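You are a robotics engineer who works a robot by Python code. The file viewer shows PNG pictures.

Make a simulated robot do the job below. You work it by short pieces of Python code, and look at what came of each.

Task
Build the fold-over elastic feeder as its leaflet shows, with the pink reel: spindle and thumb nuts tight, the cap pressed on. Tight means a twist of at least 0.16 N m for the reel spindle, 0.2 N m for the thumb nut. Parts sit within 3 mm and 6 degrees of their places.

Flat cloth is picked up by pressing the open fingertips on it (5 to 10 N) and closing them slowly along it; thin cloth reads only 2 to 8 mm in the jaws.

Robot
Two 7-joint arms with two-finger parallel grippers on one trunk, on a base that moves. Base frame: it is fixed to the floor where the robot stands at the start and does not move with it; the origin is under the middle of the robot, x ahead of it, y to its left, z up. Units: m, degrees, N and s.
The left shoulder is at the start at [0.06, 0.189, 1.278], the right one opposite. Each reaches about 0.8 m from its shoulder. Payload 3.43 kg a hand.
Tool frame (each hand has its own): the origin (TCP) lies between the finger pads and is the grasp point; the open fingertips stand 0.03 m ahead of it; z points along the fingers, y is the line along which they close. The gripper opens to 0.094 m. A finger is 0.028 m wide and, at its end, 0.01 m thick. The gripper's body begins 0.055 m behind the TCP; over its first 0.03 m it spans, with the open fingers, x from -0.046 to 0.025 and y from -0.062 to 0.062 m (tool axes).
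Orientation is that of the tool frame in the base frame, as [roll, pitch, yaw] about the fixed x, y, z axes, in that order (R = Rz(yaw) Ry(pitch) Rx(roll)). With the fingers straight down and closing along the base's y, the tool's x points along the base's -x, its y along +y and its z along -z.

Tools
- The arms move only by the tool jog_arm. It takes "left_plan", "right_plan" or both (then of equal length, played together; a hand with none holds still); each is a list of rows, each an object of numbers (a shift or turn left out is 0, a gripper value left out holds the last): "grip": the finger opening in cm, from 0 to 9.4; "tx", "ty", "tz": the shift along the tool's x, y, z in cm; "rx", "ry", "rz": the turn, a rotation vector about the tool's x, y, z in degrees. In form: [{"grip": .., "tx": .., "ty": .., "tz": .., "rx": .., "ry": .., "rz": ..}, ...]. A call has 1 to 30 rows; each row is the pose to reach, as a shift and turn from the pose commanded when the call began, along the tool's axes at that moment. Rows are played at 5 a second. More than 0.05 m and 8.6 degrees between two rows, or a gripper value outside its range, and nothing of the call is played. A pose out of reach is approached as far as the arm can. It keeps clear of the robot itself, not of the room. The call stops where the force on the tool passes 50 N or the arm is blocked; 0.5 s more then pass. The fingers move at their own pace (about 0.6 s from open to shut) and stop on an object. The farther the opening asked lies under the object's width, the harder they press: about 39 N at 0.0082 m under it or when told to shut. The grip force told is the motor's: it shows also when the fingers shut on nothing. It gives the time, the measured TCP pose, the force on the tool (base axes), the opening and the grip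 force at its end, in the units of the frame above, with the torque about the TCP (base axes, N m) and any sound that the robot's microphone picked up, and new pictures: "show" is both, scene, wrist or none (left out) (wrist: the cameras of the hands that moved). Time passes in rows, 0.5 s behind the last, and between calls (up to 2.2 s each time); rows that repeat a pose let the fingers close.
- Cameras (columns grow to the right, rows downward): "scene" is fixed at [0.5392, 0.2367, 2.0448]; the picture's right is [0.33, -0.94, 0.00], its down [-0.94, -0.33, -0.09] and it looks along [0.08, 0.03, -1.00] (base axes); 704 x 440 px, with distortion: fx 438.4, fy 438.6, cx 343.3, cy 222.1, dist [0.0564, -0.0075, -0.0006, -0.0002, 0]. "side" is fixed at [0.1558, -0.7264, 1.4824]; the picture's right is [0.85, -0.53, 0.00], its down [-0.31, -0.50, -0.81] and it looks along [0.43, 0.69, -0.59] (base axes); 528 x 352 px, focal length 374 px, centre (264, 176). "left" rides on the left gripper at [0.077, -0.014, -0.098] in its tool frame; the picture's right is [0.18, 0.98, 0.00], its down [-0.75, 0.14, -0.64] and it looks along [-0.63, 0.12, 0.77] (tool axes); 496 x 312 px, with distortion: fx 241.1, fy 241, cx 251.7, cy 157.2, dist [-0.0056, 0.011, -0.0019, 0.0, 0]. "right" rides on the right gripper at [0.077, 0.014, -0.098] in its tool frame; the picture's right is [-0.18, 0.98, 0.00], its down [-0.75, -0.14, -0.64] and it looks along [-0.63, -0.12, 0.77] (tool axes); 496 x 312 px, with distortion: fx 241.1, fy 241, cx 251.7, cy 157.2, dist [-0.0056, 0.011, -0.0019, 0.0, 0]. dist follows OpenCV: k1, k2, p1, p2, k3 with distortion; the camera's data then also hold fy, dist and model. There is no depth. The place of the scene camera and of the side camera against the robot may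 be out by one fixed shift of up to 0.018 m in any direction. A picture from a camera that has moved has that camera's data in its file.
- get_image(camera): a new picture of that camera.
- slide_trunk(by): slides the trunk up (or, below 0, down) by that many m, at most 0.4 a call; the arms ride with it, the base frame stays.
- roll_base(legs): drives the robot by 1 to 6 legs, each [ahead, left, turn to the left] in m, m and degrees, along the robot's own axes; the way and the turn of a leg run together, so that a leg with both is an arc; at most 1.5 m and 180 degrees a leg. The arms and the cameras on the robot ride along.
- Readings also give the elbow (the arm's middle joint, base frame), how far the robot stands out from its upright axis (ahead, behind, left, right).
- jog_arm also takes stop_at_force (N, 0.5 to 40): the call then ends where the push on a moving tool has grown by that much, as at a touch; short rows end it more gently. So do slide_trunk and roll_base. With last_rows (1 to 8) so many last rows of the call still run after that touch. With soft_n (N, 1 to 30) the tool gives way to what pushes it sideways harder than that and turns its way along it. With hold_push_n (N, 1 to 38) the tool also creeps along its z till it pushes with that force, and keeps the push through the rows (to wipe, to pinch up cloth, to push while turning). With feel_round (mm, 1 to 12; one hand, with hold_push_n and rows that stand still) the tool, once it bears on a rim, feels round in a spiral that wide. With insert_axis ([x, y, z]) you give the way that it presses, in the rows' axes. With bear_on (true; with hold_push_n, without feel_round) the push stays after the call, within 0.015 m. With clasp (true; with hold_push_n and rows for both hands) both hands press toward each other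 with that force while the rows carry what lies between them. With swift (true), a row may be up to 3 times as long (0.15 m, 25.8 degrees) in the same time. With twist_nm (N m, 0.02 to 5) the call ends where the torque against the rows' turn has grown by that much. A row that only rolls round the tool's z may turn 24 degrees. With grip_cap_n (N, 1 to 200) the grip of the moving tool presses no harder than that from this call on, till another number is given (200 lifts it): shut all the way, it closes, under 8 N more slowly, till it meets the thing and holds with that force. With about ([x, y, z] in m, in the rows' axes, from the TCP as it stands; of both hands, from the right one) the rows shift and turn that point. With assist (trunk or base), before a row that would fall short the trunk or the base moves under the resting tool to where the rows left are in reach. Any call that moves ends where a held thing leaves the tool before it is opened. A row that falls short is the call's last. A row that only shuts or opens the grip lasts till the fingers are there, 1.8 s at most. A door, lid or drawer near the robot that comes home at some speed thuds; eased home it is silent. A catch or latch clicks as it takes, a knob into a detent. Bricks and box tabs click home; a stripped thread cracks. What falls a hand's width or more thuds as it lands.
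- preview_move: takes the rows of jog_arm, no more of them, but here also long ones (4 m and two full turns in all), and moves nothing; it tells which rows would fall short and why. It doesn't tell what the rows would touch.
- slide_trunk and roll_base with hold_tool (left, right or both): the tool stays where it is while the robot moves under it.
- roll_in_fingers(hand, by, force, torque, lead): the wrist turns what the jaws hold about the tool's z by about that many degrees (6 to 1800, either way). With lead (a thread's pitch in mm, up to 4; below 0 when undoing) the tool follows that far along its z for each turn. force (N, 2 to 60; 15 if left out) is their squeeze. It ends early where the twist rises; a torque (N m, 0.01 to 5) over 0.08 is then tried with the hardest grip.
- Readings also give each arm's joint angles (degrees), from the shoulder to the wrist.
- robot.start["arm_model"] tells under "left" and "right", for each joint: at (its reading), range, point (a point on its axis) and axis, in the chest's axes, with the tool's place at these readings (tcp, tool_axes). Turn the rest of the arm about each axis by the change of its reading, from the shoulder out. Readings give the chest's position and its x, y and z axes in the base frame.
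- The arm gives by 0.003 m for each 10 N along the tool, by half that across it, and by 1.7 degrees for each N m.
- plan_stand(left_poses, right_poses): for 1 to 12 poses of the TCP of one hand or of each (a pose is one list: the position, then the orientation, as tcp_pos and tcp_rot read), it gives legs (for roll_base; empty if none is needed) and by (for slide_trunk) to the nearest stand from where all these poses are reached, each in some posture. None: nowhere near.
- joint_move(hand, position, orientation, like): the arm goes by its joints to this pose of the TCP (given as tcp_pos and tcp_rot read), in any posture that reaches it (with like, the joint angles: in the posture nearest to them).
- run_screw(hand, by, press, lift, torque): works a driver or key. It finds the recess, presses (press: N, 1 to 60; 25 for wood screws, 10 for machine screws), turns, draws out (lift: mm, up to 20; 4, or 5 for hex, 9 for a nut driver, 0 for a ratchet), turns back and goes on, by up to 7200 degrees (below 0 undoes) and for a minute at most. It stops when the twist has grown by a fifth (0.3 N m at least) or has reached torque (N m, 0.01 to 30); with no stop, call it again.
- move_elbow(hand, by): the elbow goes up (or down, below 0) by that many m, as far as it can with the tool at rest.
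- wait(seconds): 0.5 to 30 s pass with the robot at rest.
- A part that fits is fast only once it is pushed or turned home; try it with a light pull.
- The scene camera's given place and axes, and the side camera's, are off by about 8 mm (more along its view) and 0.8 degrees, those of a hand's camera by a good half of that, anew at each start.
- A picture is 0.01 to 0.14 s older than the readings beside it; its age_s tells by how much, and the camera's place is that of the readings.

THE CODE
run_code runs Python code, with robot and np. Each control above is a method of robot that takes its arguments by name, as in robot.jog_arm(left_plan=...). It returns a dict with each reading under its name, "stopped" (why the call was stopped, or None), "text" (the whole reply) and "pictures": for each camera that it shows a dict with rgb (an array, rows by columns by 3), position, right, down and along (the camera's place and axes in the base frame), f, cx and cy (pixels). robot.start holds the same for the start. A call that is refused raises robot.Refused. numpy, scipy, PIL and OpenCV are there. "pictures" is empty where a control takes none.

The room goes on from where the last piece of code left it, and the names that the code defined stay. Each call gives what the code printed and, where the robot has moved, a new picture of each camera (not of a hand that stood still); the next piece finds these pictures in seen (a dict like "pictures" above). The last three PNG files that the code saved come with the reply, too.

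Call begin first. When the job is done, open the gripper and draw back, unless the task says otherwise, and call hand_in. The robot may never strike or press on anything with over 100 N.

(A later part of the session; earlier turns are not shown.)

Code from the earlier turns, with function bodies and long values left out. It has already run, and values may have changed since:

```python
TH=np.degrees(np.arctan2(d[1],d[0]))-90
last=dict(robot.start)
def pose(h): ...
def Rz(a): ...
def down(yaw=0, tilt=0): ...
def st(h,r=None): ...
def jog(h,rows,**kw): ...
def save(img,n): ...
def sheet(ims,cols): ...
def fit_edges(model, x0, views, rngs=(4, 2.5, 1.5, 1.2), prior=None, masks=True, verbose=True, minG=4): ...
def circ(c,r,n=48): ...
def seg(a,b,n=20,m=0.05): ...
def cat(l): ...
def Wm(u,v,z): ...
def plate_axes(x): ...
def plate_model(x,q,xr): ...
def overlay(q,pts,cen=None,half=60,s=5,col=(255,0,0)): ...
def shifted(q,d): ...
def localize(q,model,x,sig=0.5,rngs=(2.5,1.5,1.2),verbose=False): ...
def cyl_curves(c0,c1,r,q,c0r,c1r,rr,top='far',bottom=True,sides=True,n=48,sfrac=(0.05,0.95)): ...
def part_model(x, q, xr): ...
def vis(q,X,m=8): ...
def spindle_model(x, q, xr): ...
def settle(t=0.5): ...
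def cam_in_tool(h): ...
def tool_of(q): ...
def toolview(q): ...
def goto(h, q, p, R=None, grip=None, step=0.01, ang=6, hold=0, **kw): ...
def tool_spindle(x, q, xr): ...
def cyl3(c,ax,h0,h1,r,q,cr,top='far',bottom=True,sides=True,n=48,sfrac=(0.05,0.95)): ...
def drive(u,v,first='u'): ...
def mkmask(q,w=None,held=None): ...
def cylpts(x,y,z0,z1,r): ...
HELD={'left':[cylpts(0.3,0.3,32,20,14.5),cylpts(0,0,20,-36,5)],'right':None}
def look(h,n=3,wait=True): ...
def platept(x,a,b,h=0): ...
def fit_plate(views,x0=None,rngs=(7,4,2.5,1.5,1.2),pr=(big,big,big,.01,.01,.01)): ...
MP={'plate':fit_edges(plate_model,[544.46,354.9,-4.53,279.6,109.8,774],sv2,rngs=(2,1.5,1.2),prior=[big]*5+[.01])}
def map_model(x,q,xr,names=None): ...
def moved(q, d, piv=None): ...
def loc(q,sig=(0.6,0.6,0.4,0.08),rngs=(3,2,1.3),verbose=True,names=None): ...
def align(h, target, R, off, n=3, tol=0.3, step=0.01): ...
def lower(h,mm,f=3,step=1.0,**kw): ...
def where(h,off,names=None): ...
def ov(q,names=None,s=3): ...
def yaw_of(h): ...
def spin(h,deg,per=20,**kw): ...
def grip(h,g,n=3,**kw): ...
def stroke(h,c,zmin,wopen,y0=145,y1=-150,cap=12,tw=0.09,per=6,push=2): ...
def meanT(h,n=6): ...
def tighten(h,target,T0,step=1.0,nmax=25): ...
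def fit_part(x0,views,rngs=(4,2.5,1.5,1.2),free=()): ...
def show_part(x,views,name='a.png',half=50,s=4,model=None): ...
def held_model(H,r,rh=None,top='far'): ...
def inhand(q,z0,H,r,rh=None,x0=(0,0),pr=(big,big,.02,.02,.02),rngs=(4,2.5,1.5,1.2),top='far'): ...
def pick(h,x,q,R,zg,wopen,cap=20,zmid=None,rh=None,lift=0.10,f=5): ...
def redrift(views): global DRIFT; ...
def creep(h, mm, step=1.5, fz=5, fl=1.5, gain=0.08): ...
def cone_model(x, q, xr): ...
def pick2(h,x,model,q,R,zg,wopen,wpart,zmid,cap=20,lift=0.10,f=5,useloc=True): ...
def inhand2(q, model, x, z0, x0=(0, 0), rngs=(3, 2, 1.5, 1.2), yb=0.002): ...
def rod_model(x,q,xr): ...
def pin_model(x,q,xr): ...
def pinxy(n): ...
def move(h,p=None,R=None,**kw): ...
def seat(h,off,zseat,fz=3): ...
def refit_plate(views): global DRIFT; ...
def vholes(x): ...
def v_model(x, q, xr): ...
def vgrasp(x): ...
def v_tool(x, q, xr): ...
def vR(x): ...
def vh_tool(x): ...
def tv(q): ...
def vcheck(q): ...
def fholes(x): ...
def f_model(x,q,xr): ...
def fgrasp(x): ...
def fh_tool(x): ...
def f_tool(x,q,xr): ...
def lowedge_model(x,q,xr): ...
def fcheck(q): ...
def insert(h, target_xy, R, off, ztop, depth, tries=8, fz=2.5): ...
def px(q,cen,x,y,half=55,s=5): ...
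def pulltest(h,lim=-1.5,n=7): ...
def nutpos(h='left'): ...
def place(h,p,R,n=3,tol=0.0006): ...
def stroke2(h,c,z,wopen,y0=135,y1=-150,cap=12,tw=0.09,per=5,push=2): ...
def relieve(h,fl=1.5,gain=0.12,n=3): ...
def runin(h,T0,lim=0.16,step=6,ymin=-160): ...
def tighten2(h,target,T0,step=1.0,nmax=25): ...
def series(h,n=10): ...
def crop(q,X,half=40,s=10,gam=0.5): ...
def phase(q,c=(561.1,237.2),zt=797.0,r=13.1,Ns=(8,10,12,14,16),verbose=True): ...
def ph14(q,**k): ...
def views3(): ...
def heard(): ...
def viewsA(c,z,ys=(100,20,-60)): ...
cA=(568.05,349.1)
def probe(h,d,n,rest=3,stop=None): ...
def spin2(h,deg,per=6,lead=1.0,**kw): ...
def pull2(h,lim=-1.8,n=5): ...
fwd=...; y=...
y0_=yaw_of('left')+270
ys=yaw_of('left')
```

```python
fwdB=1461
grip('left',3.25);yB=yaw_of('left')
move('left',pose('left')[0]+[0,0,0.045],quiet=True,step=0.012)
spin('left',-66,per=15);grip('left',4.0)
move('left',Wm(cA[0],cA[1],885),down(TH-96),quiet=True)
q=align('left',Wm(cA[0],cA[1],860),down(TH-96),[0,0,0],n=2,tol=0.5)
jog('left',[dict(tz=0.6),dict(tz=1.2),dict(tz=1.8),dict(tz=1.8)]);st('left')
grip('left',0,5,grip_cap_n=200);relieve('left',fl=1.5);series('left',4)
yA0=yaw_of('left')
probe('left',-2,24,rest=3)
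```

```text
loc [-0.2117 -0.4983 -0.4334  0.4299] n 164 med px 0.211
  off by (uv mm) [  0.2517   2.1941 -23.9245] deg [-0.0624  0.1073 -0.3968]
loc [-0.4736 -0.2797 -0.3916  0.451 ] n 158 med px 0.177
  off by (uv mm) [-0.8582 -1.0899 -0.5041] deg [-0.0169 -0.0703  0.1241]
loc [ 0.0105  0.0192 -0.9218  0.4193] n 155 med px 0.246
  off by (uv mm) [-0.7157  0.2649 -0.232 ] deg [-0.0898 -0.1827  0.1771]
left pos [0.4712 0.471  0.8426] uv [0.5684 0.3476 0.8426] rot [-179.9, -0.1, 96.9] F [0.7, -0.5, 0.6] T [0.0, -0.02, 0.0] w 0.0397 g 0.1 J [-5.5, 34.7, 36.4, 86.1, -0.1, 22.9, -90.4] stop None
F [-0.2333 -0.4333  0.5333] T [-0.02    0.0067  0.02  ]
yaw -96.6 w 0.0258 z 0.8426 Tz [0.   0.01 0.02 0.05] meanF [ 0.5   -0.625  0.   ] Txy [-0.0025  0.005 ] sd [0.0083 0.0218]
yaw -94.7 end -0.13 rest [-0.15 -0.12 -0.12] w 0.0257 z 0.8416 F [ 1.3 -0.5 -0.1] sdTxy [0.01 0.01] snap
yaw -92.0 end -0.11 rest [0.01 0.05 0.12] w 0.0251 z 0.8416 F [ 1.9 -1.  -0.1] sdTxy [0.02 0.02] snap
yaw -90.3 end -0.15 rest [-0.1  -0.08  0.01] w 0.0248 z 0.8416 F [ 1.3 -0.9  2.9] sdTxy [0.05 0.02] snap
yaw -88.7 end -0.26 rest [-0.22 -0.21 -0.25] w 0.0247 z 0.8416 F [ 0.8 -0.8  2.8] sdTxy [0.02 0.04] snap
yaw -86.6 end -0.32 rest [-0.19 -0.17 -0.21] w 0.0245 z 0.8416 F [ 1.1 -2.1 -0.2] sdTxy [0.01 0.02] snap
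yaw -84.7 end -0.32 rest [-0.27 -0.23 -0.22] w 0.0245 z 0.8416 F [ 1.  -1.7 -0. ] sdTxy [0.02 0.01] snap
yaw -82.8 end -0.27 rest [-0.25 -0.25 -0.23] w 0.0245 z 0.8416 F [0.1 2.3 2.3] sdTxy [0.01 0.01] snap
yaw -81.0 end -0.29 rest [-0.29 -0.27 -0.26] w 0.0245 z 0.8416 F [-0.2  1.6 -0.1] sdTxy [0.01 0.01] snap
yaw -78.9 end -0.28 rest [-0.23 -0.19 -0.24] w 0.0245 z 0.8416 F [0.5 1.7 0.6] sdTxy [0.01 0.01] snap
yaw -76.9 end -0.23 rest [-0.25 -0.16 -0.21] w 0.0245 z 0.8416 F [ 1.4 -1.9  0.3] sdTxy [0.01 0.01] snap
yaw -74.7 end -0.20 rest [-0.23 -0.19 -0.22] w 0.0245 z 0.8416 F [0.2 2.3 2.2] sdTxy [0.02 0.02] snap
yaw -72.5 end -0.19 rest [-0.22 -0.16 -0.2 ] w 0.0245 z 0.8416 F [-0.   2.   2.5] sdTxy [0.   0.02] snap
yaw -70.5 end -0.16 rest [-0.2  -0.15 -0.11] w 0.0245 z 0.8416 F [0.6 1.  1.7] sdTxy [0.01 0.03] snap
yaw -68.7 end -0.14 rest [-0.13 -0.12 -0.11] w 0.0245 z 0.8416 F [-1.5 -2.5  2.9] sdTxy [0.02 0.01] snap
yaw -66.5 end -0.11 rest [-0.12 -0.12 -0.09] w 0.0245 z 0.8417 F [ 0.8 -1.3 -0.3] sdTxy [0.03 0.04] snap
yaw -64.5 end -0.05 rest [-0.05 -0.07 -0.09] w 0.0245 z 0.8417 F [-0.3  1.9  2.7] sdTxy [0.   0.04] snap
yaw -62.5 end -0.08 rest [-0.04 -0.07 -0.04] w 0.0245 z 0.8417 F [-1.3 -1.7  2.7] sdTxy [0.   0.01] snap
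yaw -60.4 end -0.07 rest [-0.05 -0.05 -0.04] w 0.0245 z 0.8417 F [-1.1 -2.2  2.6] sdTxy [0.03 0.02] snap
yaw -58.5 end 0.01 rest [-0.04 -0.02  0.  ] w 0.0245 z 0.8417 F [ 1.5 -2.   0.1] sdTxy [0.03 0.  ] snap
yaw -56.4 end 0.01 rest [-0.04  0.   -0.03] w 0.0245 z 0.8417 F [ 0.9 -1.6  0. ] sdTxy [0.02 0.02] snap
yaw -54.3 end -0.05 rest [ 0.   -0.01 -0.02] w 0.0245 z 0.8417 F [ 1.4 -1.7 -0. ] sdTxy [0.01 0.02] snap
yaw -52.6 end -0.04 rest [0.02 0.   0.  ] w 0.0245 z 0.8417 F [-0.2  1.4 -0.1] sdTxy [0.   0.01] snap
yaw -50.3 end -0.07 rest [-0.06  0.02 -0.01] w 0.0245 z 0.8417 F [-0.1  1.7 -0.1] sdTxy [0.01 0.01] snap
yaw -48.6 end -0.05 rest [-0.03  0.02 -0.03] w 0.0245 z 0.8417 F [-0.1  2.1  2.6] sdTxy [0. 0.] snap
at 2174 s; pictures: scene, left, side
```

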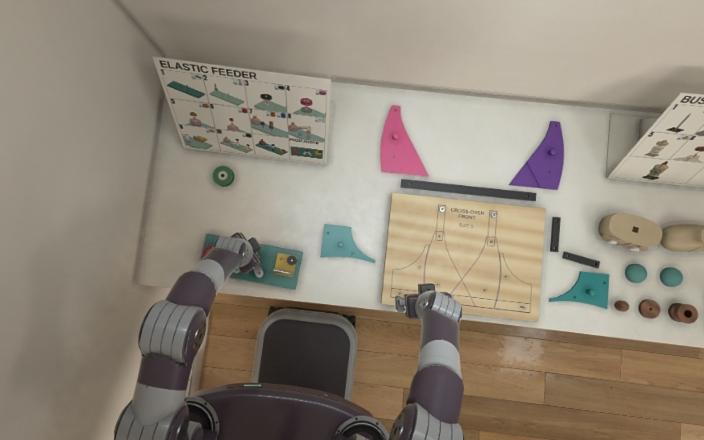

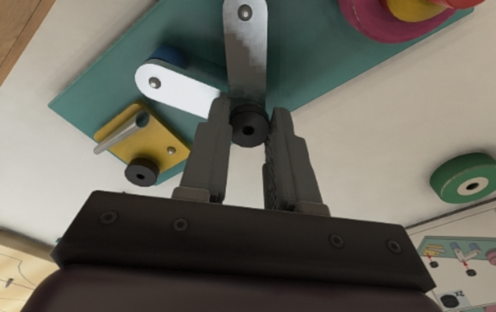

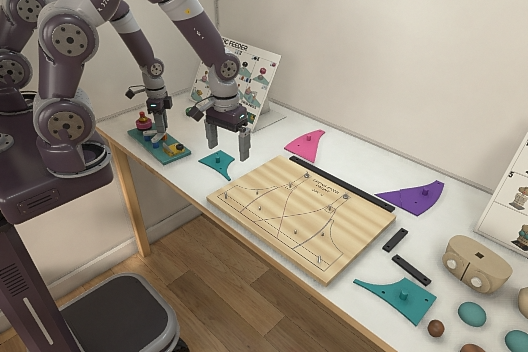

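```python
HELD['left']=None
print('plate',fit_plate([look('left')],MP['plate'],rngs=(8,5,3,2,1.5))-MP['plate'])
jog('left',[dict(tz=0)]*14,hold_push_n=12);st('left')
probe('left',2,24,rest=3,stop=lambda e,r: r.mean()>0.33)
series('left',6)
print('plate',fit_plate([look('left')],MP['plate'],rngs=(8,5,3,2,1.5))-MP['plate'])
```

```text
fit [545.0367 354.1919  -4.5402 279.8693 109.789  773.9973] n [51] med px 0.069
plate [ 0.5778 -0.9488  0.0102 -0.      0.0001  0.0001]
left pos [0.4708 0.472  0.8417] uv [0.5682 0.3487 0.8417] rot [179.8, -0.2, 144.9] F [-2.5, 2.0, 10.6] T [0.04, 0.02, 0.02] w 0.0245 g 38.7 J [-5.5, 34.8, 36.4, 85.9, -0.4, 23.1, -42.3] stop None
yaw -50.3 end 0.06 rest [0.02 0.05 0.04] w 0.0245 z 0.8417 F [-2.   2.3 10. ] sdTxy [0.02 0.02] snap
yaw -52.0 end 0.02 rest [0.02 0.05 0.  ] w 0.0245 z 0.8417 F [-2.4  1.5 10.2] sdTxy [0.03 0.01] snap
yaw -54.2 end 0.02 rest [-0.02  0.02  0.02] w 0.0245 z 0.8416 F [-2.2  2.3 13.1] sdTxy [0.03 0.01] snap
yaw -56.2 end 0.01 rest [0.   0.   0.02] w 0.0245 z 0.8416 F [-2.3  1.8 10.2] sdTxy [0.01 0.01] snap
yaw -58.3 end 0.05 rest [0.01 0.03 0.03] w 0.0245 z 0.8416 F [-1.5  2.5 10.2] sdTxy [0.   0.01] snap
yaw -59.9 end 0.05 rest [0.07 0.02 0.04] w 0.0245 z 0.8416 F [-1.7  2.1 10.4] sdTxy [0.02 0.  ] snap
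yaw -62.2 end 0.04 rest [0.05 0.02 0.06] w 0.0245 z 0.8416 F [-1.8  2.5 10. ] sdTxy [0.01 0.  ] snap
yaw -64.2 end 0.07 rest [0.04 0.08 0.06] w 0.0245 z 0.8416 F [-3.   0.8  7.5] sdTxy [0.01 0.02] snap
yaw -66.0 end 0.06 rest [0.09 0.12 0.04] w 0.0245 z 0.8416 F [-3.8  1.1 10.5] sdTxy [0.01 0.03] snap
yaw -67.9 end 0.11 rest [0.14 0.12 0.11] w 0.0245 z 0.8416 F [-4.   1.2 10.4] sdTxy [0.02 0.02] snap
yaw -70.1 end 0.17 rest [0.14 0.12 0.12] w 0.0245 z 0.8416 F [-1.7  2.5  9.8] sdTxy [0.02 0.01] snap
yaw -71.8 end 0.14 rest [0.17 0.15 0.15] w 0.0245 z 0.8416 F [-1.6  2.8 10.1] sdTxy [0.03 0.01] snap
yaw -73.8 end 0.19 rest [0.2  0.22 0.23] w 0.0245 z 0.8416 F [-2.2  2.9 10.2] sdTxy [0.   0.01] snap
yaw -76.0 end 0.25 rest [0.21 0.22 0.23] w 0.0245 z 0.8415 F [-2.1  2.  10.7] sdTxy [0.01 0.02] snap
yaw -77.8 end 0.24 rest [0.24 0.24 0.2 ] w 0.0245 z 0.8415 F [-2.3  2.3 12.7] sdTxy [0.01 0.  ] snap
yaw -79.7 end 0.25 rest [0.25 0.19 0.17] w 0.0245 z 0.8415 F [-2.1  1.8 10.2] sdTxy [0.01 0.01] snap
yaw -81.8 end 0.28 rest [0.27 0.28 0.23] w 0.0245 z 0.8415 F [-1.6  2.1 10.4] sdTxy [0.01 0.01] snap
yaw -83.7 end 0.29 rest [0.29 0.3  0.29] w 0.0245 z 0.8415 F [-0.8 -1.1 10. ] sdTxy [0.02 0.03] snap
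yaw -85.6 end 0.28 rest [0.3  0.29 0.27] w 0.0245 z 0.8415 F [-0.3 -1.2  9.6] sdTxy [0.01 0.01] snap
yaw -87.8 end 0.28 rest [0.33 0.31 0.3 ] w 0.0245 z 0.8415 F [-1.5 -1.7 10.2] sdTxy [0.   0.02] snap
yaw -89.6 end 0.48 rest [0.4  0.4  0.33] w 0.0248 z 0.8414 F [-1.3  2.1  9.3] sdTxy [0.03 0.04] snap
yaw -89.8 w 0.0248 z 0.8413 Tz [0.34 0.23 0.28 0.29 0.24 0.24] meanF [-1.9333  1.3333  9.9167] Txy [-0.045  -0.0933] sd [0.0236 0.0281]
fit [539.5037 286.5786  -4.611  279.8693 109.7881 773.9967] n [12] med px 0.048
plate [ -4.9552 -68.5621  -0.0605  -0.      -0.0008  -0.0005]
at 2227 s; pictures: scene, left, side
```

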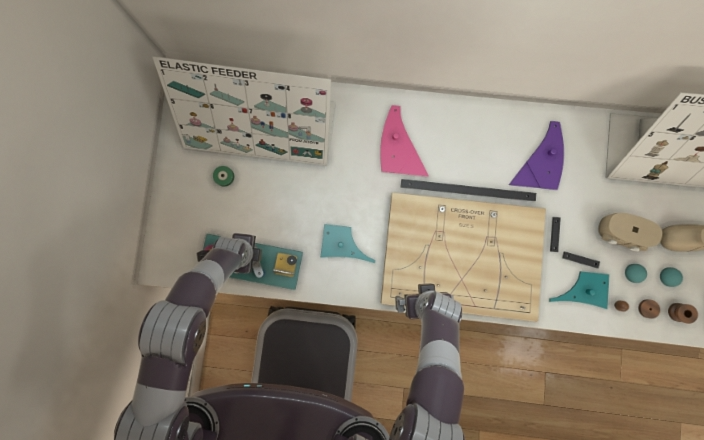

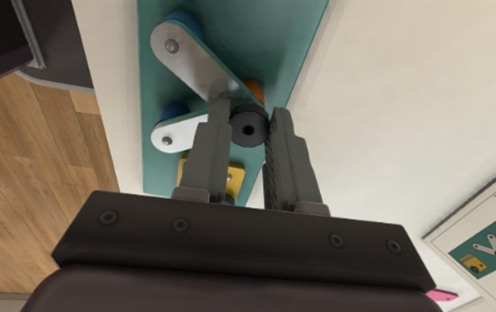

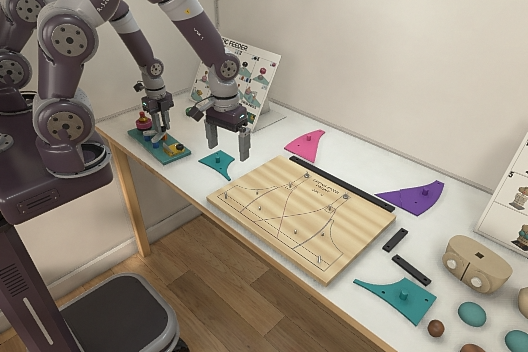

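```python
grip('left',4.0);jog('left',[dict(tz=-0.4),dict(tz=-1.5),dict(tz=-3),dict(tz=-4)])
vA=[loc(look('left',n=5))];print('phase A',ph14(vA[0],c=cA,zt=821.5))
move('left',Wm(560.9,237.5,875),down(TH+0),quiet=True,grip=3.3);move('left',Wm(560.9,237.5,850),down(TH+125),quiet=True)
print('phase B',ph14(look('left',n=5)))
move('left',Wm(560.9,237.5,835),down(TH+125),quiet=True,step=0.008)
place('left',Wm(560.9,237.5,818.5),down(TH+125),n=4);st('left')
WY={}
for y in (125,117,109,101,93,85):
    spin('left',yaw_of('left')-y,per=8);grip('left',0,4,grip_cap_n=8);WY[y]=last['left_gripper_width'];print(y,WY[y],last['left_wrist_force']);grip('left',3.25)
```

```text
loc [-0.2262  0.1493 -0.0636  0.3069] n 157 med px 0.193
phase A (np.float64(0.1), np.float64(5.8))
phase B (np.float64(0.098), np.float64(22.0))
left pos [0.4901 0.3629 0.8206] uv [0.5614 0.2381 0.8206] rot [179.9, 0.0, -41.1] F [0.5, 0.1, 0.9] T [-0.01, 0.03, -0.01] w 0.0328 g 0.1 J [-21.1, 41.2, 34.9, 80.0, 0.1, 23.9, 146.7] stop None
125 0.0266 [-3.5, -3.1, 0.6]
117 0.0262 [-3.5, -2.8, 0.6]
109 0.0253 [-3.9, -3.2, 0.7]
101 0.026 [-3.4, -2.9, 1.3]
93 0.0265 [-4.0, -1.6, 0.6]
85 0.0262 [-2.5, 0.2, 1.2]
at 2263 s; pictures: scene, left, side
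```

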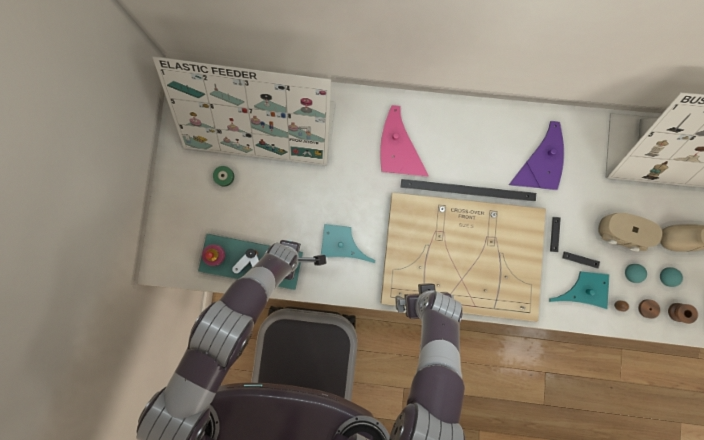

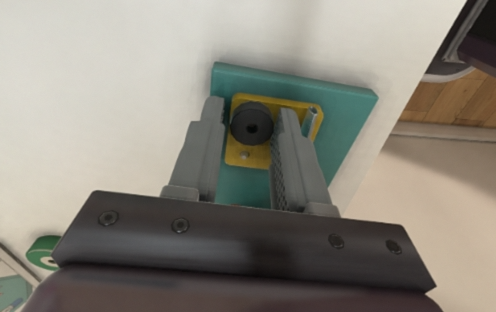

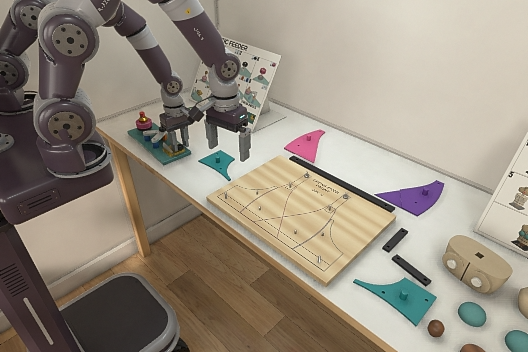

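```python
place('left',Wm(560.3,237.1,818.0),down(TH+108),n=4);st('left')
grip('left',0,5,grip_cap_n=200);relieve('left',fl=1.5,n=4);st('left')
yB0=yaw_of('left')
def past(): return 60+(yB0-yaw_of('left'))%360
probe('left',5,26,rest=3,stop=lambda e,r: e>0.42 or r[1:].mean()>0.2);print('past onset',past())
```

```text
left pos [0.488  0.3611 0.8175] uv [0.559  0.2368 0.8175] rot [-179.9, -0.3, -58.6] F [0.9, 0.1, -0.4] T [0.01, -0.01, 0.01] w 0.0323 g 0.1 J [-21.4, 41.0, 35.2, 80.4, 0.3, 23.1, 129.4] stop None
F [ 1.0667 -0.4     2.6   ] T [-0.0433 -0.0767 -0.0033]
left pos [0.4887 0.3617 0.8186] uv [0.5598 0.2372 0.8186] rot [-180.0, -0.2, -58.7] F [1.3, -0.3, 2.4] T [-0.02, -0.07, 0.01] w 0.0248 g 39.2 J [-21.3, 41.1, 35.2, 80.2, 0.2, 23.2, 129.4] stop None
yaw 103.0 end 0.14 rest [0.08 0.05 0.03] w 0.0248 z 0.8185 F [ 1.4 -1.2  2.8] sdTxy [0.02 0.01] snap
yaw 98.1 end 0.06 rest [0.07 0.06 0.04] w 0.0248 z 0.8185 F [1.1 3.  2.9] sdTxy [0.01 0.01] snap
yaw 93.1 end 0.14 rest [0.01 0.04 0.04] w 0.0248 z 0.8185 F [1.  2.8 2.6] sdTxy [0.   0.02] snap
yaw 88.1 end 0.14 rest [0.11 0.06 0.08] w 0.0246 z 0.8185 F [0.9 1.8 0.1] sdTxy [0.   0.02] snap
yaw 82.8 end 0.16 rest [0.02 0.06 0.05] w 0.0246 z 0.8185 F [-0.2  2.2  3.4] sdTxy [0.   0.01] snap
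yaw 77.9 end 0.18 rest [0.1  0.07 0.05] w 0.0246 z 0.8184 F [ 1.8 -0.9  2.6] sdTxy [0.02 0.02] snap
yaw 72.9 end 0.12 rest [0.09 0.05 0.05] w 0.0246 z 0.8184 F [0.9 2.6 3.4] sdTxy [0.   0.03] snap
yaw 68.1 end 0.18 rest [0.06 0.08 0.05] w 0.0246 z 0.8184 F [0.6 2.6 2.9] sdTxy [0.02 0.  ] snap
yaw 62.7 end 0.20 rest [0.1  0.07 0.08] w 0.0246 z 0.8184 F [ 1.4  2.5 -0.2] sdTxy [0.01 0.02] snap
yaw 57.9 end 0.19 rest [0.1  0.09 0.04] w 0.0246 z 0.8184 F [0.1 2.3 0.2] sdTxy [0.01 0.01] snap
yaw 53.0 end 0.25 rest [0.09 0.05 0.09] w 0.0246 z 0.8184 F [0.4 3.  2.4] sdTxy [0.   0.01] snap
yaw 47.6 end 0.19 rest [0.09 0.06 0.1 ] w 0.0246 z 0.8184 F [-0.3  3.4  2.5] sdTxy [0.01 0.02] snap
yaw 42.9 end 0.25 rest [0.13 0.1  0.09] w 0.0246 z 0.8184 F [-0.6  3.2  2.3] sdTxy [0.03 0.02] snap
yaw 37.8 end 0.19 rest [0.12 0.1  0.07] w 0.0246 z 0.8184 F [-0.5  3.5  2.5] sdTxy [0.03 0.02] snap
yaw 33.0 end 0.34 rest [0.14 0.12 0.07] w 0.0246 z 0.8184 F [-0.2  3.6  2.5] sdTxy [0.02 0.02] snap
yaw 27.9 end 0.32 rest [0.1  0.15 0.11] w 0.0249 z 0.8183 F [-0.5  6.5  3.1] sdTxy [0.05 0.02] snap
yaw 22.8 end 0.31 rest [0.2  0.08 0.09] w 0.0249 z 0.8183 F [ 0.9 -1.   2.6] sdTxy [0.01 0.02] snap
yaw 18.0 end 0.21 rest [0.12 0.11 0.06] w 0.0249 z 0.8183 F [ 0.9 -0.4  2. ] sdTxy [0.02 0.03] snap
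yaw 13.0 end 0.29 rest [0.21 0.13 0.1 ] w 0.0249 z 0.8183 F [ 1.4 -1.3  3.1] sdTxy [0.02 0.  ] snap
yaw 8.0 end 0.39 rest [0.14 0.09 0.08] w 0.0249 z 0.8183 F [ 1.3 -0.3  2.7] sdTxy [0.02 0.01] snap
yaw 2.9 end 0.38 rest [0.19 0.1  0.11] w 0.0249 z 0.8183 F [ 0.9 -0.3  2.1] sdTxy [0.01 0.01] snap
yaw -1.9 end 0.36 rest [0.17 0.13 0.13] w 0.0249 z 0.8183 F [ 1.3 -0.6  2.5] sdTxy [0.01 0.01] snap
yaw -7.0 end 0.30 rest [0.19 0.12 0.12] w 0.0249 z 0.8182 F [1.  2.7 2.7] sdTxy [0.   0.02] snap
yaw -12.0 end 0.42 rest [0.12 0.12 0.09] w 0.0249 z 0.8182 F [0.2 1.3 0.2] sdTxy [0.03 0.03] snap
yaw -16.9 end 0.38 rest [0.22 0.12 0.04] w 0.0249 z 0.8182 F [ 1.1 -0.2  0.2] sdTxy [0.01 0.03] snap
yaw -21.9 end 0.47 rest [0.21 0.11 0.11] w 0.0249 z 0.8182 F [ 1.1 -1.  -0.5] sdTxy [0.04 0.01] snap
past onset 189.7
at 2328 s; pictures: scene, left, side
```

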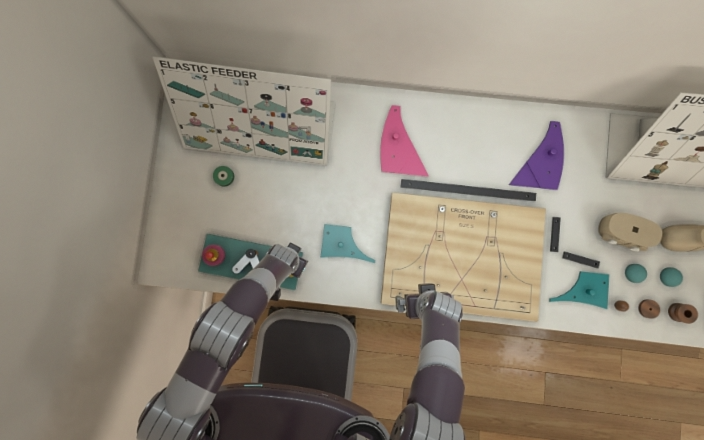

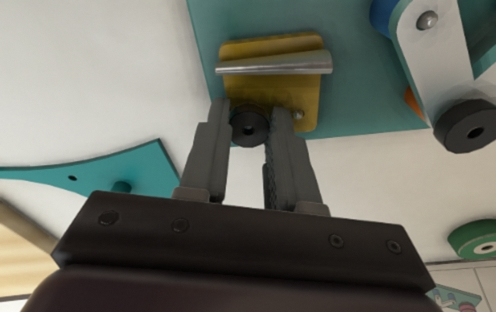

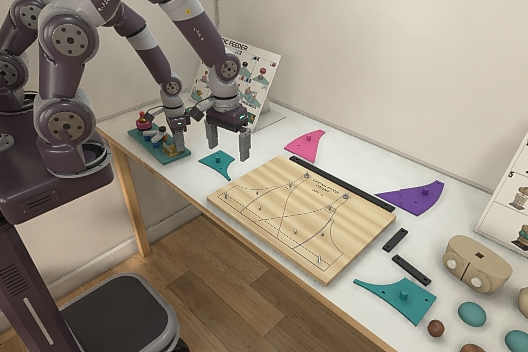

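```python
def slow(h,d,nrows,n,rest=4,lim=0.28,elim=0.55):
    for i in range(n):
        r=jog(h,[dict(rz=d*j/nrows) for j in range(1,nrows+1)]);e=last[h+'_torque'][2];A=[]
        for k in range(rest):
            r2=settle();A.append(np.r_[last[h+'_torque'],last[h+'_wrist_force']])
        A=np.array(A);F=A[:,3:].mean(0);w=last[h+'_gripper_width']
        print('past %.0f yaw %.1f end %.2f'%(past(),yaw_of(h),e),'rest',A[:,2],'w',w,'z',last[h+'_tcp_pos'][2],'F',np.round(F,1),'sd',np.round(A[:,:2].std(0),2),heard())
        if heard()!='snap' or r['stopped']:return 'sound/stop'
        if A[-2:,2].mean()>lim:return 'static'
        if e>elim:return 'peak'
        if w>0.0255:return 'slip'
        if np.hypot(F[0],F[1])>4.5:
            dd=pose(h)[1].T@np.array([F[0],F[1],0])*0.08;jog(h,[dict(tx=dd[0]/10,ty=dd[1]/10)]*2)
print(slow('left',4,20,20))
```

```text
past 194 yaw -26.0 end 0.28 rest [0.13 0.14 0.11 0.09] w 0.0249 z 0.8181 F [-2.7  0.6  0.4] sd [0.01 0.01] snap
past 198 yaw -30.0 end 0.32 rest [0.16 0.1  0.15 0.12] w 0.025 z 0.8181 F [-3.3 -0.2  0.2] sd [0.03 0.05] snap
past 202 yaw -33.8 end 0.26 rest [0.16 0.12 0.14 0.12] w 0.025 z 0.8181 F [-1.   1.7  0.2] sd [0.05 0.05] snap
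past 206 yaw -37.8 end 0.20 rest [0.18 0.16 0.09 0.15] w 0.025 z 0.8181 F [-2.7 -0.4  0.7] sd [0.04 0.05] snap
past 210 yaw -41.9 end 0.26 rest [0.17 0.22 0.15 0.15] w 0.025 z 0.8181 F [0.9 2.8 0. ] sd [0.09 0.05] snap
past 214 yaw -46.1 end 0.22 rest [0.22 0.12 0.11 0.12] w 0.025 z 0.8181 F [-0.4  1.7  2.9] sd [0.05 0.02] snap
past 218 yaw -49.7 end 0.37 rest [0.09 0.14 0.19 0.14] w 0.025 z 0.8181 F [0.6 3.  1.2] sd [0.02 0.13] snap
past 222 yaw -54.1 end 0.34 rest [0.26 0.15 0.15 0.13] w 0.025 z 0.8181 F [0.4 2.5 0.6] sd [0.02 0.06] snap
past 226 yaw -57.9 end 0.40 rest [0.25 0.14 0.14 0.09] w 0.025 z 0.8188 F [-0.4  2.7  0. ] sd [0.03 0.03] snap
past 230 yaw -61.8 end 0.34 rest [0.25 0.22 0.19 0.2 ] w 0.0248 z 0.8187 F [-0.5  2.8  0. ] sd [0.02 0.08] snap
past 234 yaw -66.0 end 0.51 rest [0.21 0.18 0.22 0.17] w 0.025 z 0.8187 F [ 0.7 -0.8  0.3] sd [0.04 0.15] snap
past 237 yaw -69.7 end 0.44 rest [0.15 0.18 0.19 0.18] w 0.025 z 0.8187 F [-0.1  2.9  0.4] sd [0.03 0.18] snap
past 242 yaw -73.9 end 0.47 rest [0.24 0.1  0.22 0.21] w 0.025 z 0.8187 F [ 0.8 -0.6  2.8] sd [0.03 0.19] snap
past 245 yaw -77.6 end 0.27 rest [0.29 0.3  0.23 0.26] w 0.025 z 0.8187 F [-3.3  1.   0.7] sd [0.02 0.04] snap
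past 250 yaw -81.7 end 0.48 rest [0.46 0.4  0.31 0.33] w 0.0255 z 0.8187 F [-2.5 -2.5  2.5] sd [0.01 0.04] snap
static
at 2420 s; pictures: scene, left, side
```

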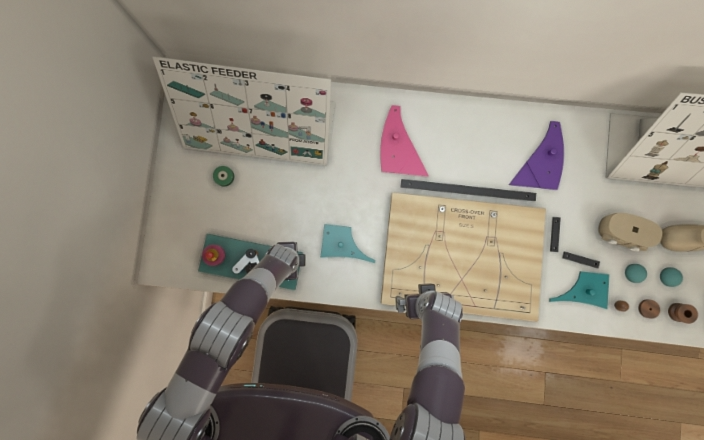

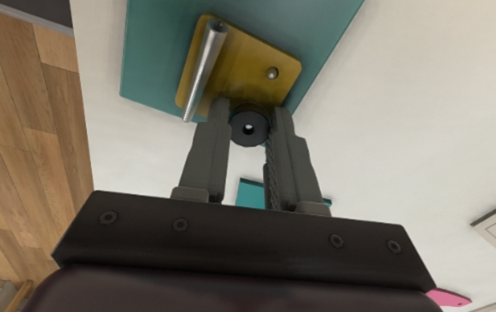

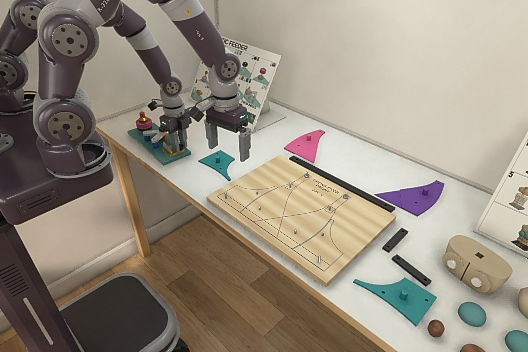

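```python
series('left',8)
grip('left',3.25);yr=yaw_of('left')
spin('left',-3.5,per=2);grip('left',0,5,grip_cap_n=200);relieve('left',fl=2,n=2);series('left',5)
for i in range(8):
    r=jog('left',[dict(rz=0.25),dict(rz=0.5)]);print(' end',last['left_torque'],heard());A=series('left',8)
    if A[-4:,2].mean()>0.36 or last['left_gripper_width']>0.0255:break
```

```text
yaw -81.7 w 0.0255 z 0.8186 Tz [0.28 0.27 0.32 0.32 0.31 0.29 0.3  0.23] meanF [-2.1625 -2.5375  2.5625] Txy [-0.0212 -0.1288] sd [0.022  0.0752]
F [ 1.8333 -0.1667  0.4333] T [-0.0133  0.0567  0.02  ]
yaw -78.6 w 0.0253 z 0.8181 Tz [-0.03  0.01  0.05  0.04  0.09] meanF [ 2.34 -0.72  0.8 ] Txy [ 0.01 -0.06] sd [0.011 0.081]
 end [-0.01, -0.05, 0.29] snap
yaw -78.6 w 0.0253 z 0.8181 Tz [0.27 0.22 0.27 0.25 0.25 0.24 0.28 0.23] meanF [0.45   2.5375 3.15  ] Txy [ 0.025  -0.0163] sd [0.0212 0.0899]
 end [0.06, -0.02, 0.52] snap
yaw -79.1 w 0.0251 z 0.8181 Tz [0.42 0.45 0.47 0.39 0.41 0.32 0.42 0.34] meanF [0.1125 2.4375 2.475 ] Txy [ 0.1062 -0.115 ] sd [0.0324 0.0675]
at 2441 s; pictures: scene, side
```

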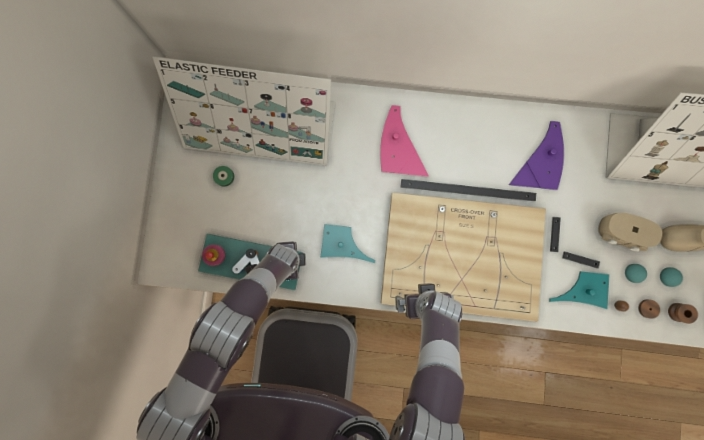

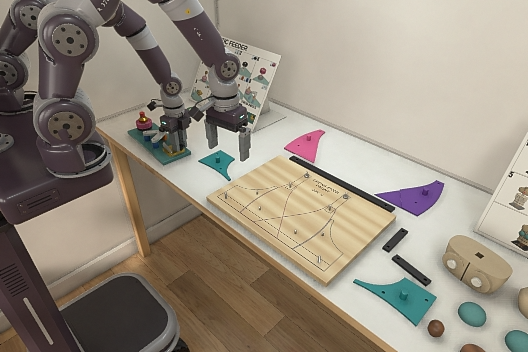

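```python
grip('left',3.25)
def lift_and_phase():
    jog('left',[dict(tz=-0.4),dict(tz=-1.5),dict(tz=-2.7),dict(tz=-3.6)]);grip('left',7)
    o=[]
    for y in (-90,-10,70):
        move('left',Wm(560.3,237.2,855),down(TH+y),quiet=True);o.append(look('left',n=6))
    p_=[ph14(v_,c=(560.4,237.2))[1] for v_ in o];print('phase',p_,np.mean(p_));return o
o1=lift_and_phase()
print('plate',fit_plate(o1,MP['plate'],rngs=(6,4,3,2,1.5))-MP['plate'])
grip('left',3.3);move('left',Wm(560.3,237.2,850),down(TH+106),quiet=True);move('left',Wm(560.3,237.2,832),down(TH+106),quiet=True,step=0.008)
place('left',Wm(560.3,237.2,818.0),down(TH+106),n=4);st('left')
grip('left',0,5,grip_cap_n=200);relieve('left',fl=2,n=3);series('left',4)
for i in range(8):
    r=jog('left',[dict(rz=0.25),dict(rz=0.5)]);print(' end',last['left_torque'],heard());A=series('left',8)
    if A[-4:,2].mean()>0.42 or last['left_torque'][2]>0.55 or last['left_gripper_width']>0.0255:break
series('left',12)
```

```text
phase [np.float64(23.2), np.float64(1.7), np.float64(23.0)] 15.966666666666667
fit [544.392  354.3097  -5.0821 279.8693 109.789  773.9959] n [40, 43, 16] med px 0.285
plate [-0.0669 -0.8309 -0.5317  0.      0.0001 -0.0013]
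left pos [0.4882 0.3607 0.8188] uv [0.5591 0.2364 0.8188] rot [-179.9, 0.0, -60.3] F [0.1, -0.7, 0.0] T [-0.02, 0.0, -0.04] w 0.0333 g 0.0 J [-21.5, 41.2, 34.9, 80.5, -0.2, 23.2, 128.4] stop None
F [1.8    0.6333 0.7333] T [0.0333 0.03   0.1033]
yaw 106.4 w 0.025 z 0.8179 Tz [0.14 0.09 0.11 0.13] meanF [1.3   0.15  0.525] Txy [ 0.03 -0.12] sd [0.0187 0.0797]
 end [-0.05, 0.23, 0.33] snap
yaw 106.3 w 0.025 z 0.8179 Tz [0.22 0.22 0.2  0.16 0.28 0.2  0.2  0.17] meanF [0.05   1.7375 3.05  ] Txy [ 0.0537 -0.1075] sd [0.035  0.0935]
 end [0.03, 0.02, 0.5] snap
yaw 105.7 w 0.025 z 0.8178 Tz [0.45 0.42 0.3  0.32 0.22 0.3  0.27 0.22] meanF [0.3625 2.625  2.625 ] Txy [ 0.03   -0.0262] sd [0.0229 0.1586]
 end [0.03, -0.01, 0.5] snap
yaw 105.1 w 0.0251 z 0.8178 Tz [0.47 0.43 0.39 0.32 0.3  0.3  0.21 0.27] meanF [-0.4375  2.8125  3.6625] Txy [ 0.0312 -0.0275] sd [0.0653 0.1107]
 end [0.12, -0.01, 0.42] snap
yaw 104.7 w 0.0251 z 0.8177 Tz [0.29 0.29 0.25 0.3  0.3  0.23 0.19 0.17] meanF [-0.0125  2.5875  3.425 ] Txy [ 0.045  -0.0638] sd [0.0737 0.1   ]
 end [0.01, -0.03, 0.57] snap
yaw 104.2 w 0.0251 z 0.8177 Tz [0.36 0.38 0.33 0.31 0.3  0.27 0.28 0.33] meanF [-0.025   2.675   2.8375] Txy [ 0.0437 -0.0725] sd [0.0433 0.1897]
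 end [0.03, 0.05, 0.57] snap
yaw 103.8 w 0.0251 z 0.8177 Tz [0.55 0.43 0.45 0.34 0.34 0.29 0.29 0.31] meanF [0.3375 2.9    2.375 ] Txy [ 0.0638 -0.0175] sd [0.0173 0.0815]
 end [0.15, 0.01, 0.46] snap
yaw 103.3 w 0.0251 z 0.8177 Tz [0.47 0.38 0.37 0.32 0.34 0.32 0.33 0.3 ] meanF [0.125  2.425  2.5625] Txy [ 0.0825 -0.0775] sd [0.0273 0.1198]
 end [0.07, -0.27, 0.39] snap
yaw 102.6 w 0.0252 z 0.8176 Tz [0.37 0.35 0.29 0.31 0.34 0.28 0.22 0.28] meanF [-1.325   2.5875  2.6125] Txy [ 0.0575 -0.2187] sd [0.0273 0.0293]
yaw 102.6 w 0.0252 z 0.8176 Tz [0.28 0.29 0.22 0.27 0.25 0.25 0.24 0.28 0.18 0.24 0.28 0.24] meanF [-0.6417  2.25    2.4417] Txy [ 0.0583 -0.1683] sd [0.0291 0.0511]
at 2508 s; pictures: scene, left, side
```

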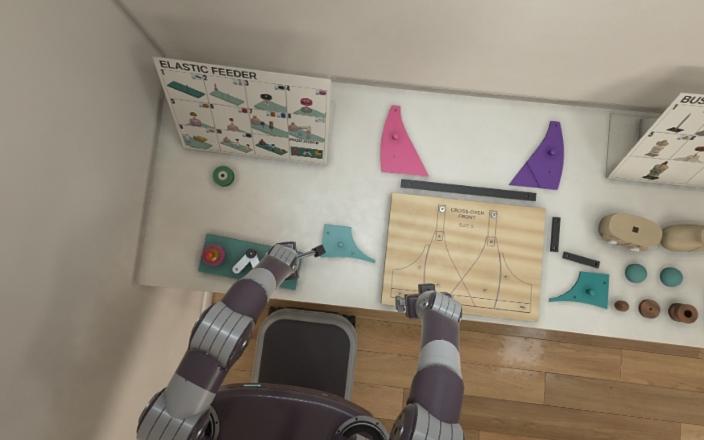

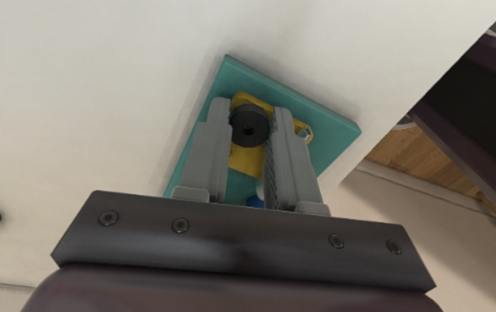

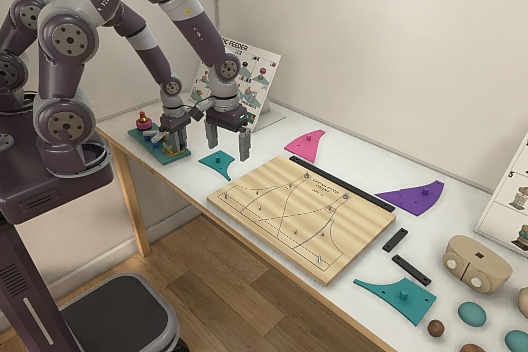

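```python
grip('left',3.25)
o2=lift_and_phase()
print('plate',fit_plate(o2,MP['plate'],rngs=(6,4,3,2,1.5))-MP['plate'])
save(sheet([crop(v_,Wm(560.3,237.2,793),half=35,s=8,gam=0.6) for v_ in o1+o2],3),'a.png')
```

```text
Traceback (most recent call last):
  File "code149", line 2, in <module>
    o2=lift_and_phase()
  File "code148", line 6, in lift_and_phase
    move('left',Wm(560.3,237.2,855),down(TH+y),quiet=True);o.append(look('left',n=6))
    ~~~~^^^^^^^^^^^^^^^^^^^^^^^^^^^^^^^^^^^^^^^^^^^^^^^^^^
  File "code64", line 8, in move
    if abs(j7n)>168: raise RuntimeError('wrist limit %.0f'%j7n)
                     ^^^^^^^^^^^^^^^^^^^^^^^^^^^^^^^^^^^^^^^^^^
RuntimeError: wrist limit 292
at 2511 s; pictures: scene, left, side
```

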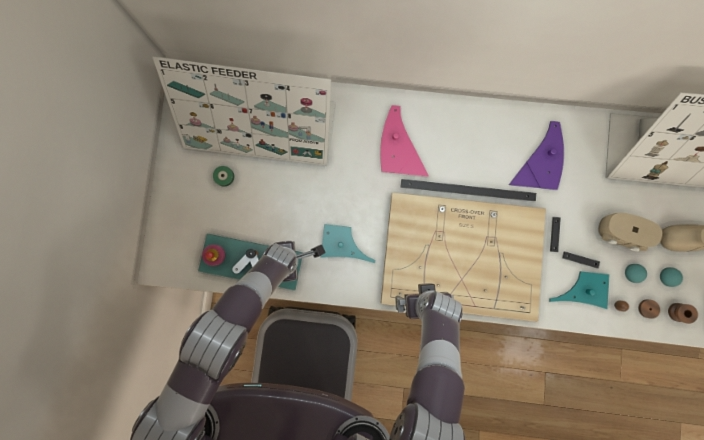

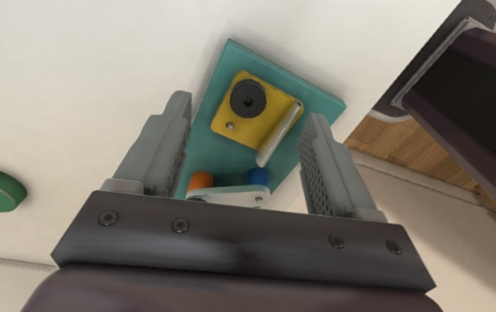

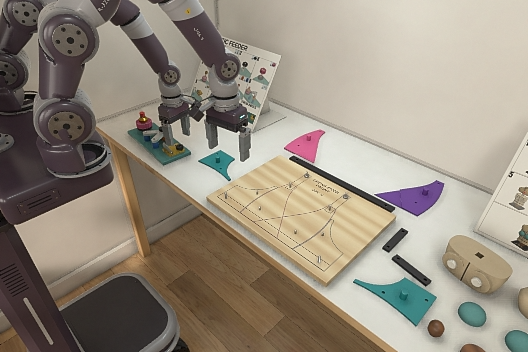

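```python
def three():
    o={};ys=(70,-10,-90) if yaw_of('left')>0 else (-90,-10,70)
    for y in ys:
        move('left',Wm(560.3,237.2,855),down(TH+y),quiet=True);o[y]=look('left',n=8)
    o=[o[y] for y in (-90,-10,70)];print('phase',[ph14(v_,c=(560.4,237.2)) for v_ in o]);return o
o2=three()
print('before',[ph14(v_,c=(560.4,237.2)) for v_ in o1])
print('plate',fit_plate(o2,MP['plate'],rngs=(6,4,3,2,1.5))-MP['plate'])
save(sheet([crop(v_,Wm(560.3,237.2,793),half=35,s=8,gam=0.6) for v_ in o1+o2],3),'a.png')
```

```text
phase [(np.float64(0.11), np.float64(22.9)), (np.float64(0.126), np.float64(20.9)), (np.float64(0.083), np.float64(24.4))]
before [(np.float64(0.145), np.float64(23.2)), (np.float64(0.15), np.float64(1.7)), (np.float64(0.098), np.float64(23.0))]
fit [544.2266 355.1567  -4.971  279.8693 109.7902 773.9986] n [36, 44, 16] med px 0.096
plate [-0.2323  0.016  -0.4205  0.      0.0013  0.0014]
at 2521 s; pictures: scene, left, side, a.png
```

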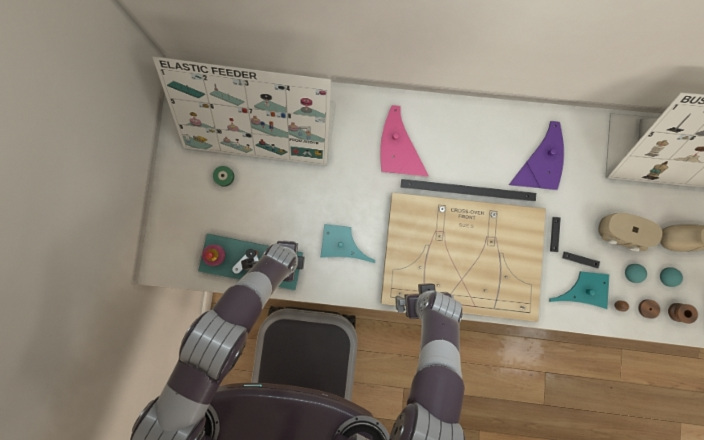

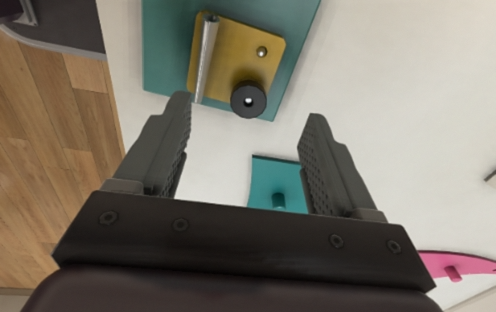

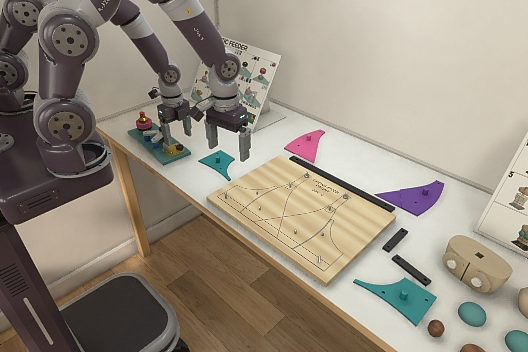

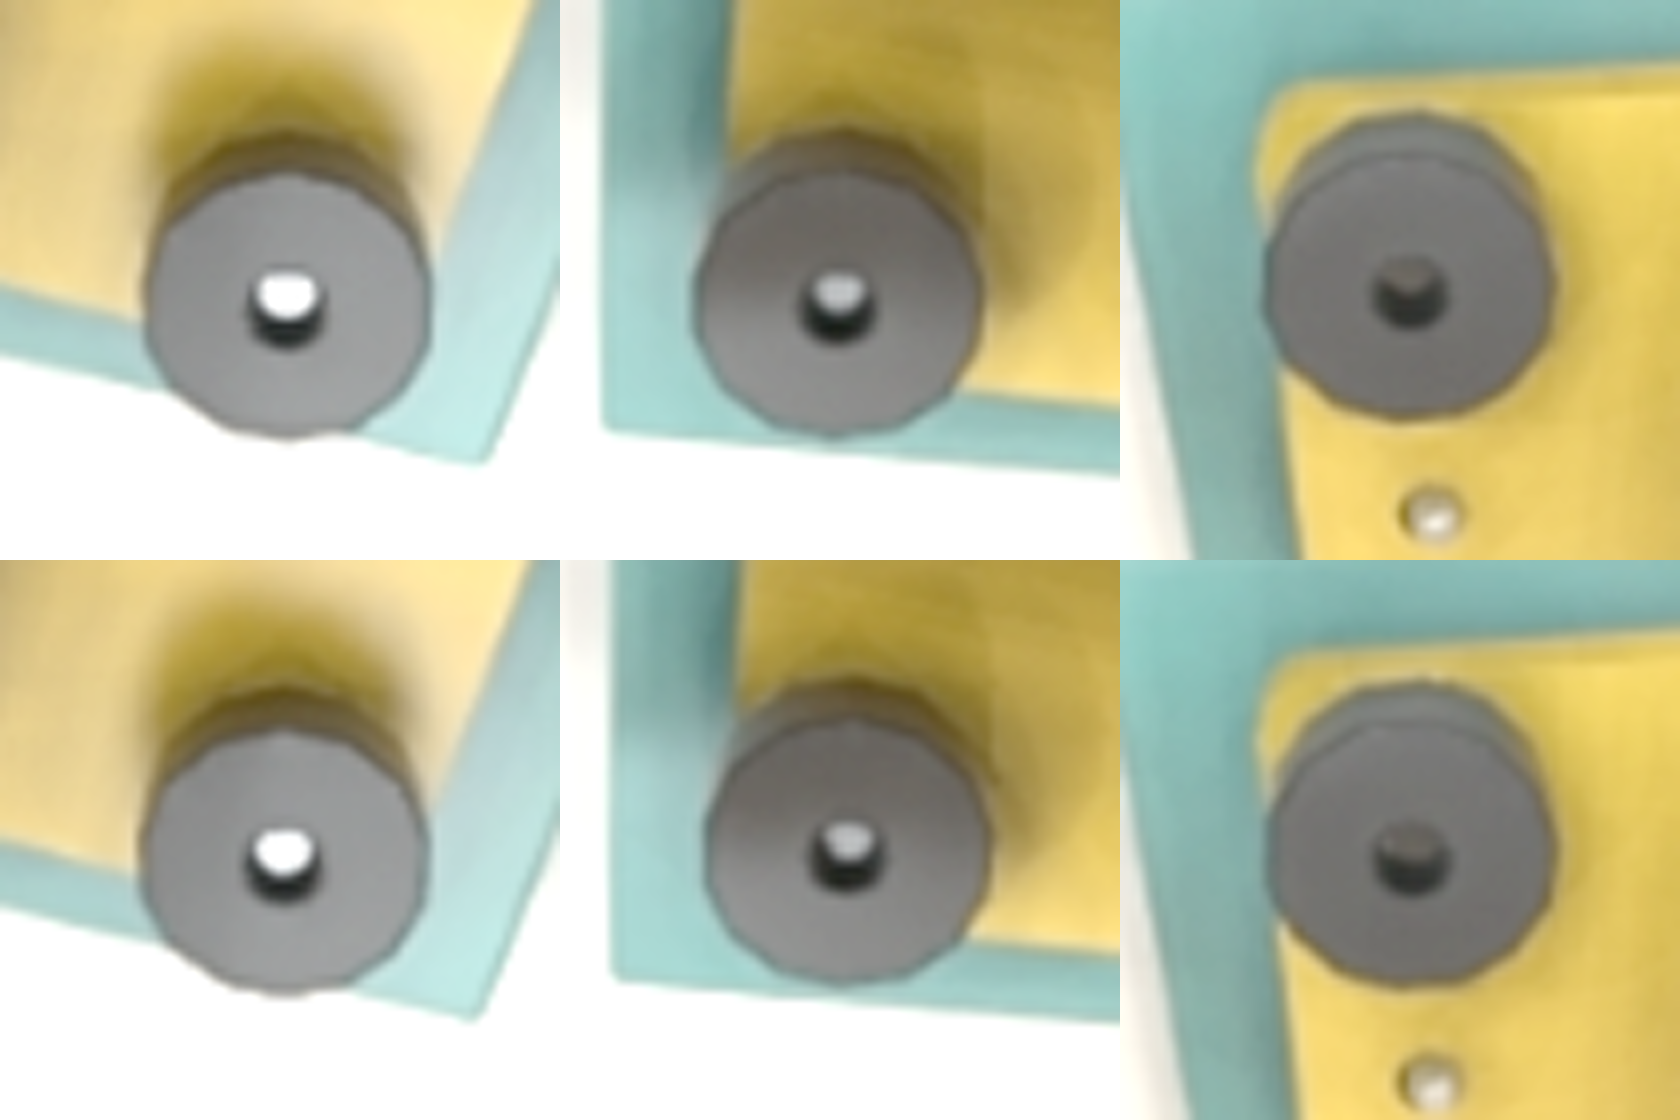

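```python
grip('left',3.3);move('left',Wm(560.2,237.3,850),down(TH-72),quiet=True);move('left',Wm(560.2,237.3,832),down(TH-72),quiet=True,step=0.008)
place('left',Wm(560.4,237.4,817.5),down(TH-72),n=4);st('left')
grip('left',0,5,grip_cap_n=200);relieve('left',fl=2,n=3);series('left',4)
def past(): return 0
print(slow('left',1.0,15,16,rest=3,lim=0.45,elim=0.58))
```

```text
left pos [0.489  0.3624 0.8175] uv [0.5603 0.2378 0.8175] rot [179.9, 0.1, 121.4] F [0.8, -1.1, -0.9] T [0.01, -0.01, -0.02] w 0.033 g 0.0 J [-21.3, 41.5, 34.7, 80.3, 0.1, 23.2, -50.4] stop None
F [-1.9     0.2    -0.0333] T [0.01 0.04 0.03]
yaw -72.0 w 0.0247 z 0.8177 Tz [0.02 0.   0.   0.02] meanF [-3.225  0.625  0.825] Txy [-0.0075  0.035 ] sd [0.0228 0.0698]
past 0 yaw -72.4 end 0.27 rest [0.24 0.21 0.21] w 0.0247 z 0.8177 F [-3.  -2.6 -0.2] sd [0.01 0.01] snap
past 0 yaw -73.3 end 0.21 rest [0.37 0.14 0.24] w 0.0247 z 0.8178 F [-3.  -2.   0.1] sd [0.05 0.07] snap
past 0 yaw -74.4 end 0.43 rest [0.29 0.31 0.35] w 0.0247 z 0.8178 F [-2.5 -2.5 -0.1] sd [0.05 0.07] snap
past 0 yaw -75.3 end 0.48 rest [0.53 0.4  0.38] w 0.0248 z 0.8178 F [-3.8 -2.4  0.6] sd [0.06 0.08] snap
past 0 yaw -76.1 end 0.40 rest [0.36 0.43 0.46] w 0.025 z 0.8178 F [-3.3 -2.5 -0.5] sd [0.03 0.05] snap
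past 0 yaw -77.1 end 0.50 rest [0.37 0.36 0.36] w 0.025 z 0.8177 F [-4.3 -2.5  0.4] sd [0.02 0.03] snap
past 0 yaw -78.0 end 0.35 rest [0.37 0.36 0.39] w 0.0251 z 0.8177 F [ 1.  -1.4  0.1] sd [0.01 0.04] snap
past 0 yaw -79.1 end 0.52 rest [0.55 0.4  0.41] w 0.0252 z 0.8177 F [ 1.3 -0.8  0.4] sd [0.01 0.05] snap
past 0 yaw -80.0 end 0.48 rest [0.34 0.44 0.38] w 0.0252 z 0.8177 F [-0.4 -1.   0.5] sd [0.02 0.08] snap
past 0 yaw -81.1 end 0.36 rest [0.32 0.4  0.39] w 0.0253 z 0.8177 F [-2.8 -2.9  0. ] sd [0.01 0.06] snap
past 0 yaw -82.2 end 0.45 rest [0.38 0.34 0.32] w 0.0256 z 0.8177 F [-2.4 -2.2 -0.5] sd [0.02 0.05] snap
slip
at 2582 s; pictures: scene, left, side
```

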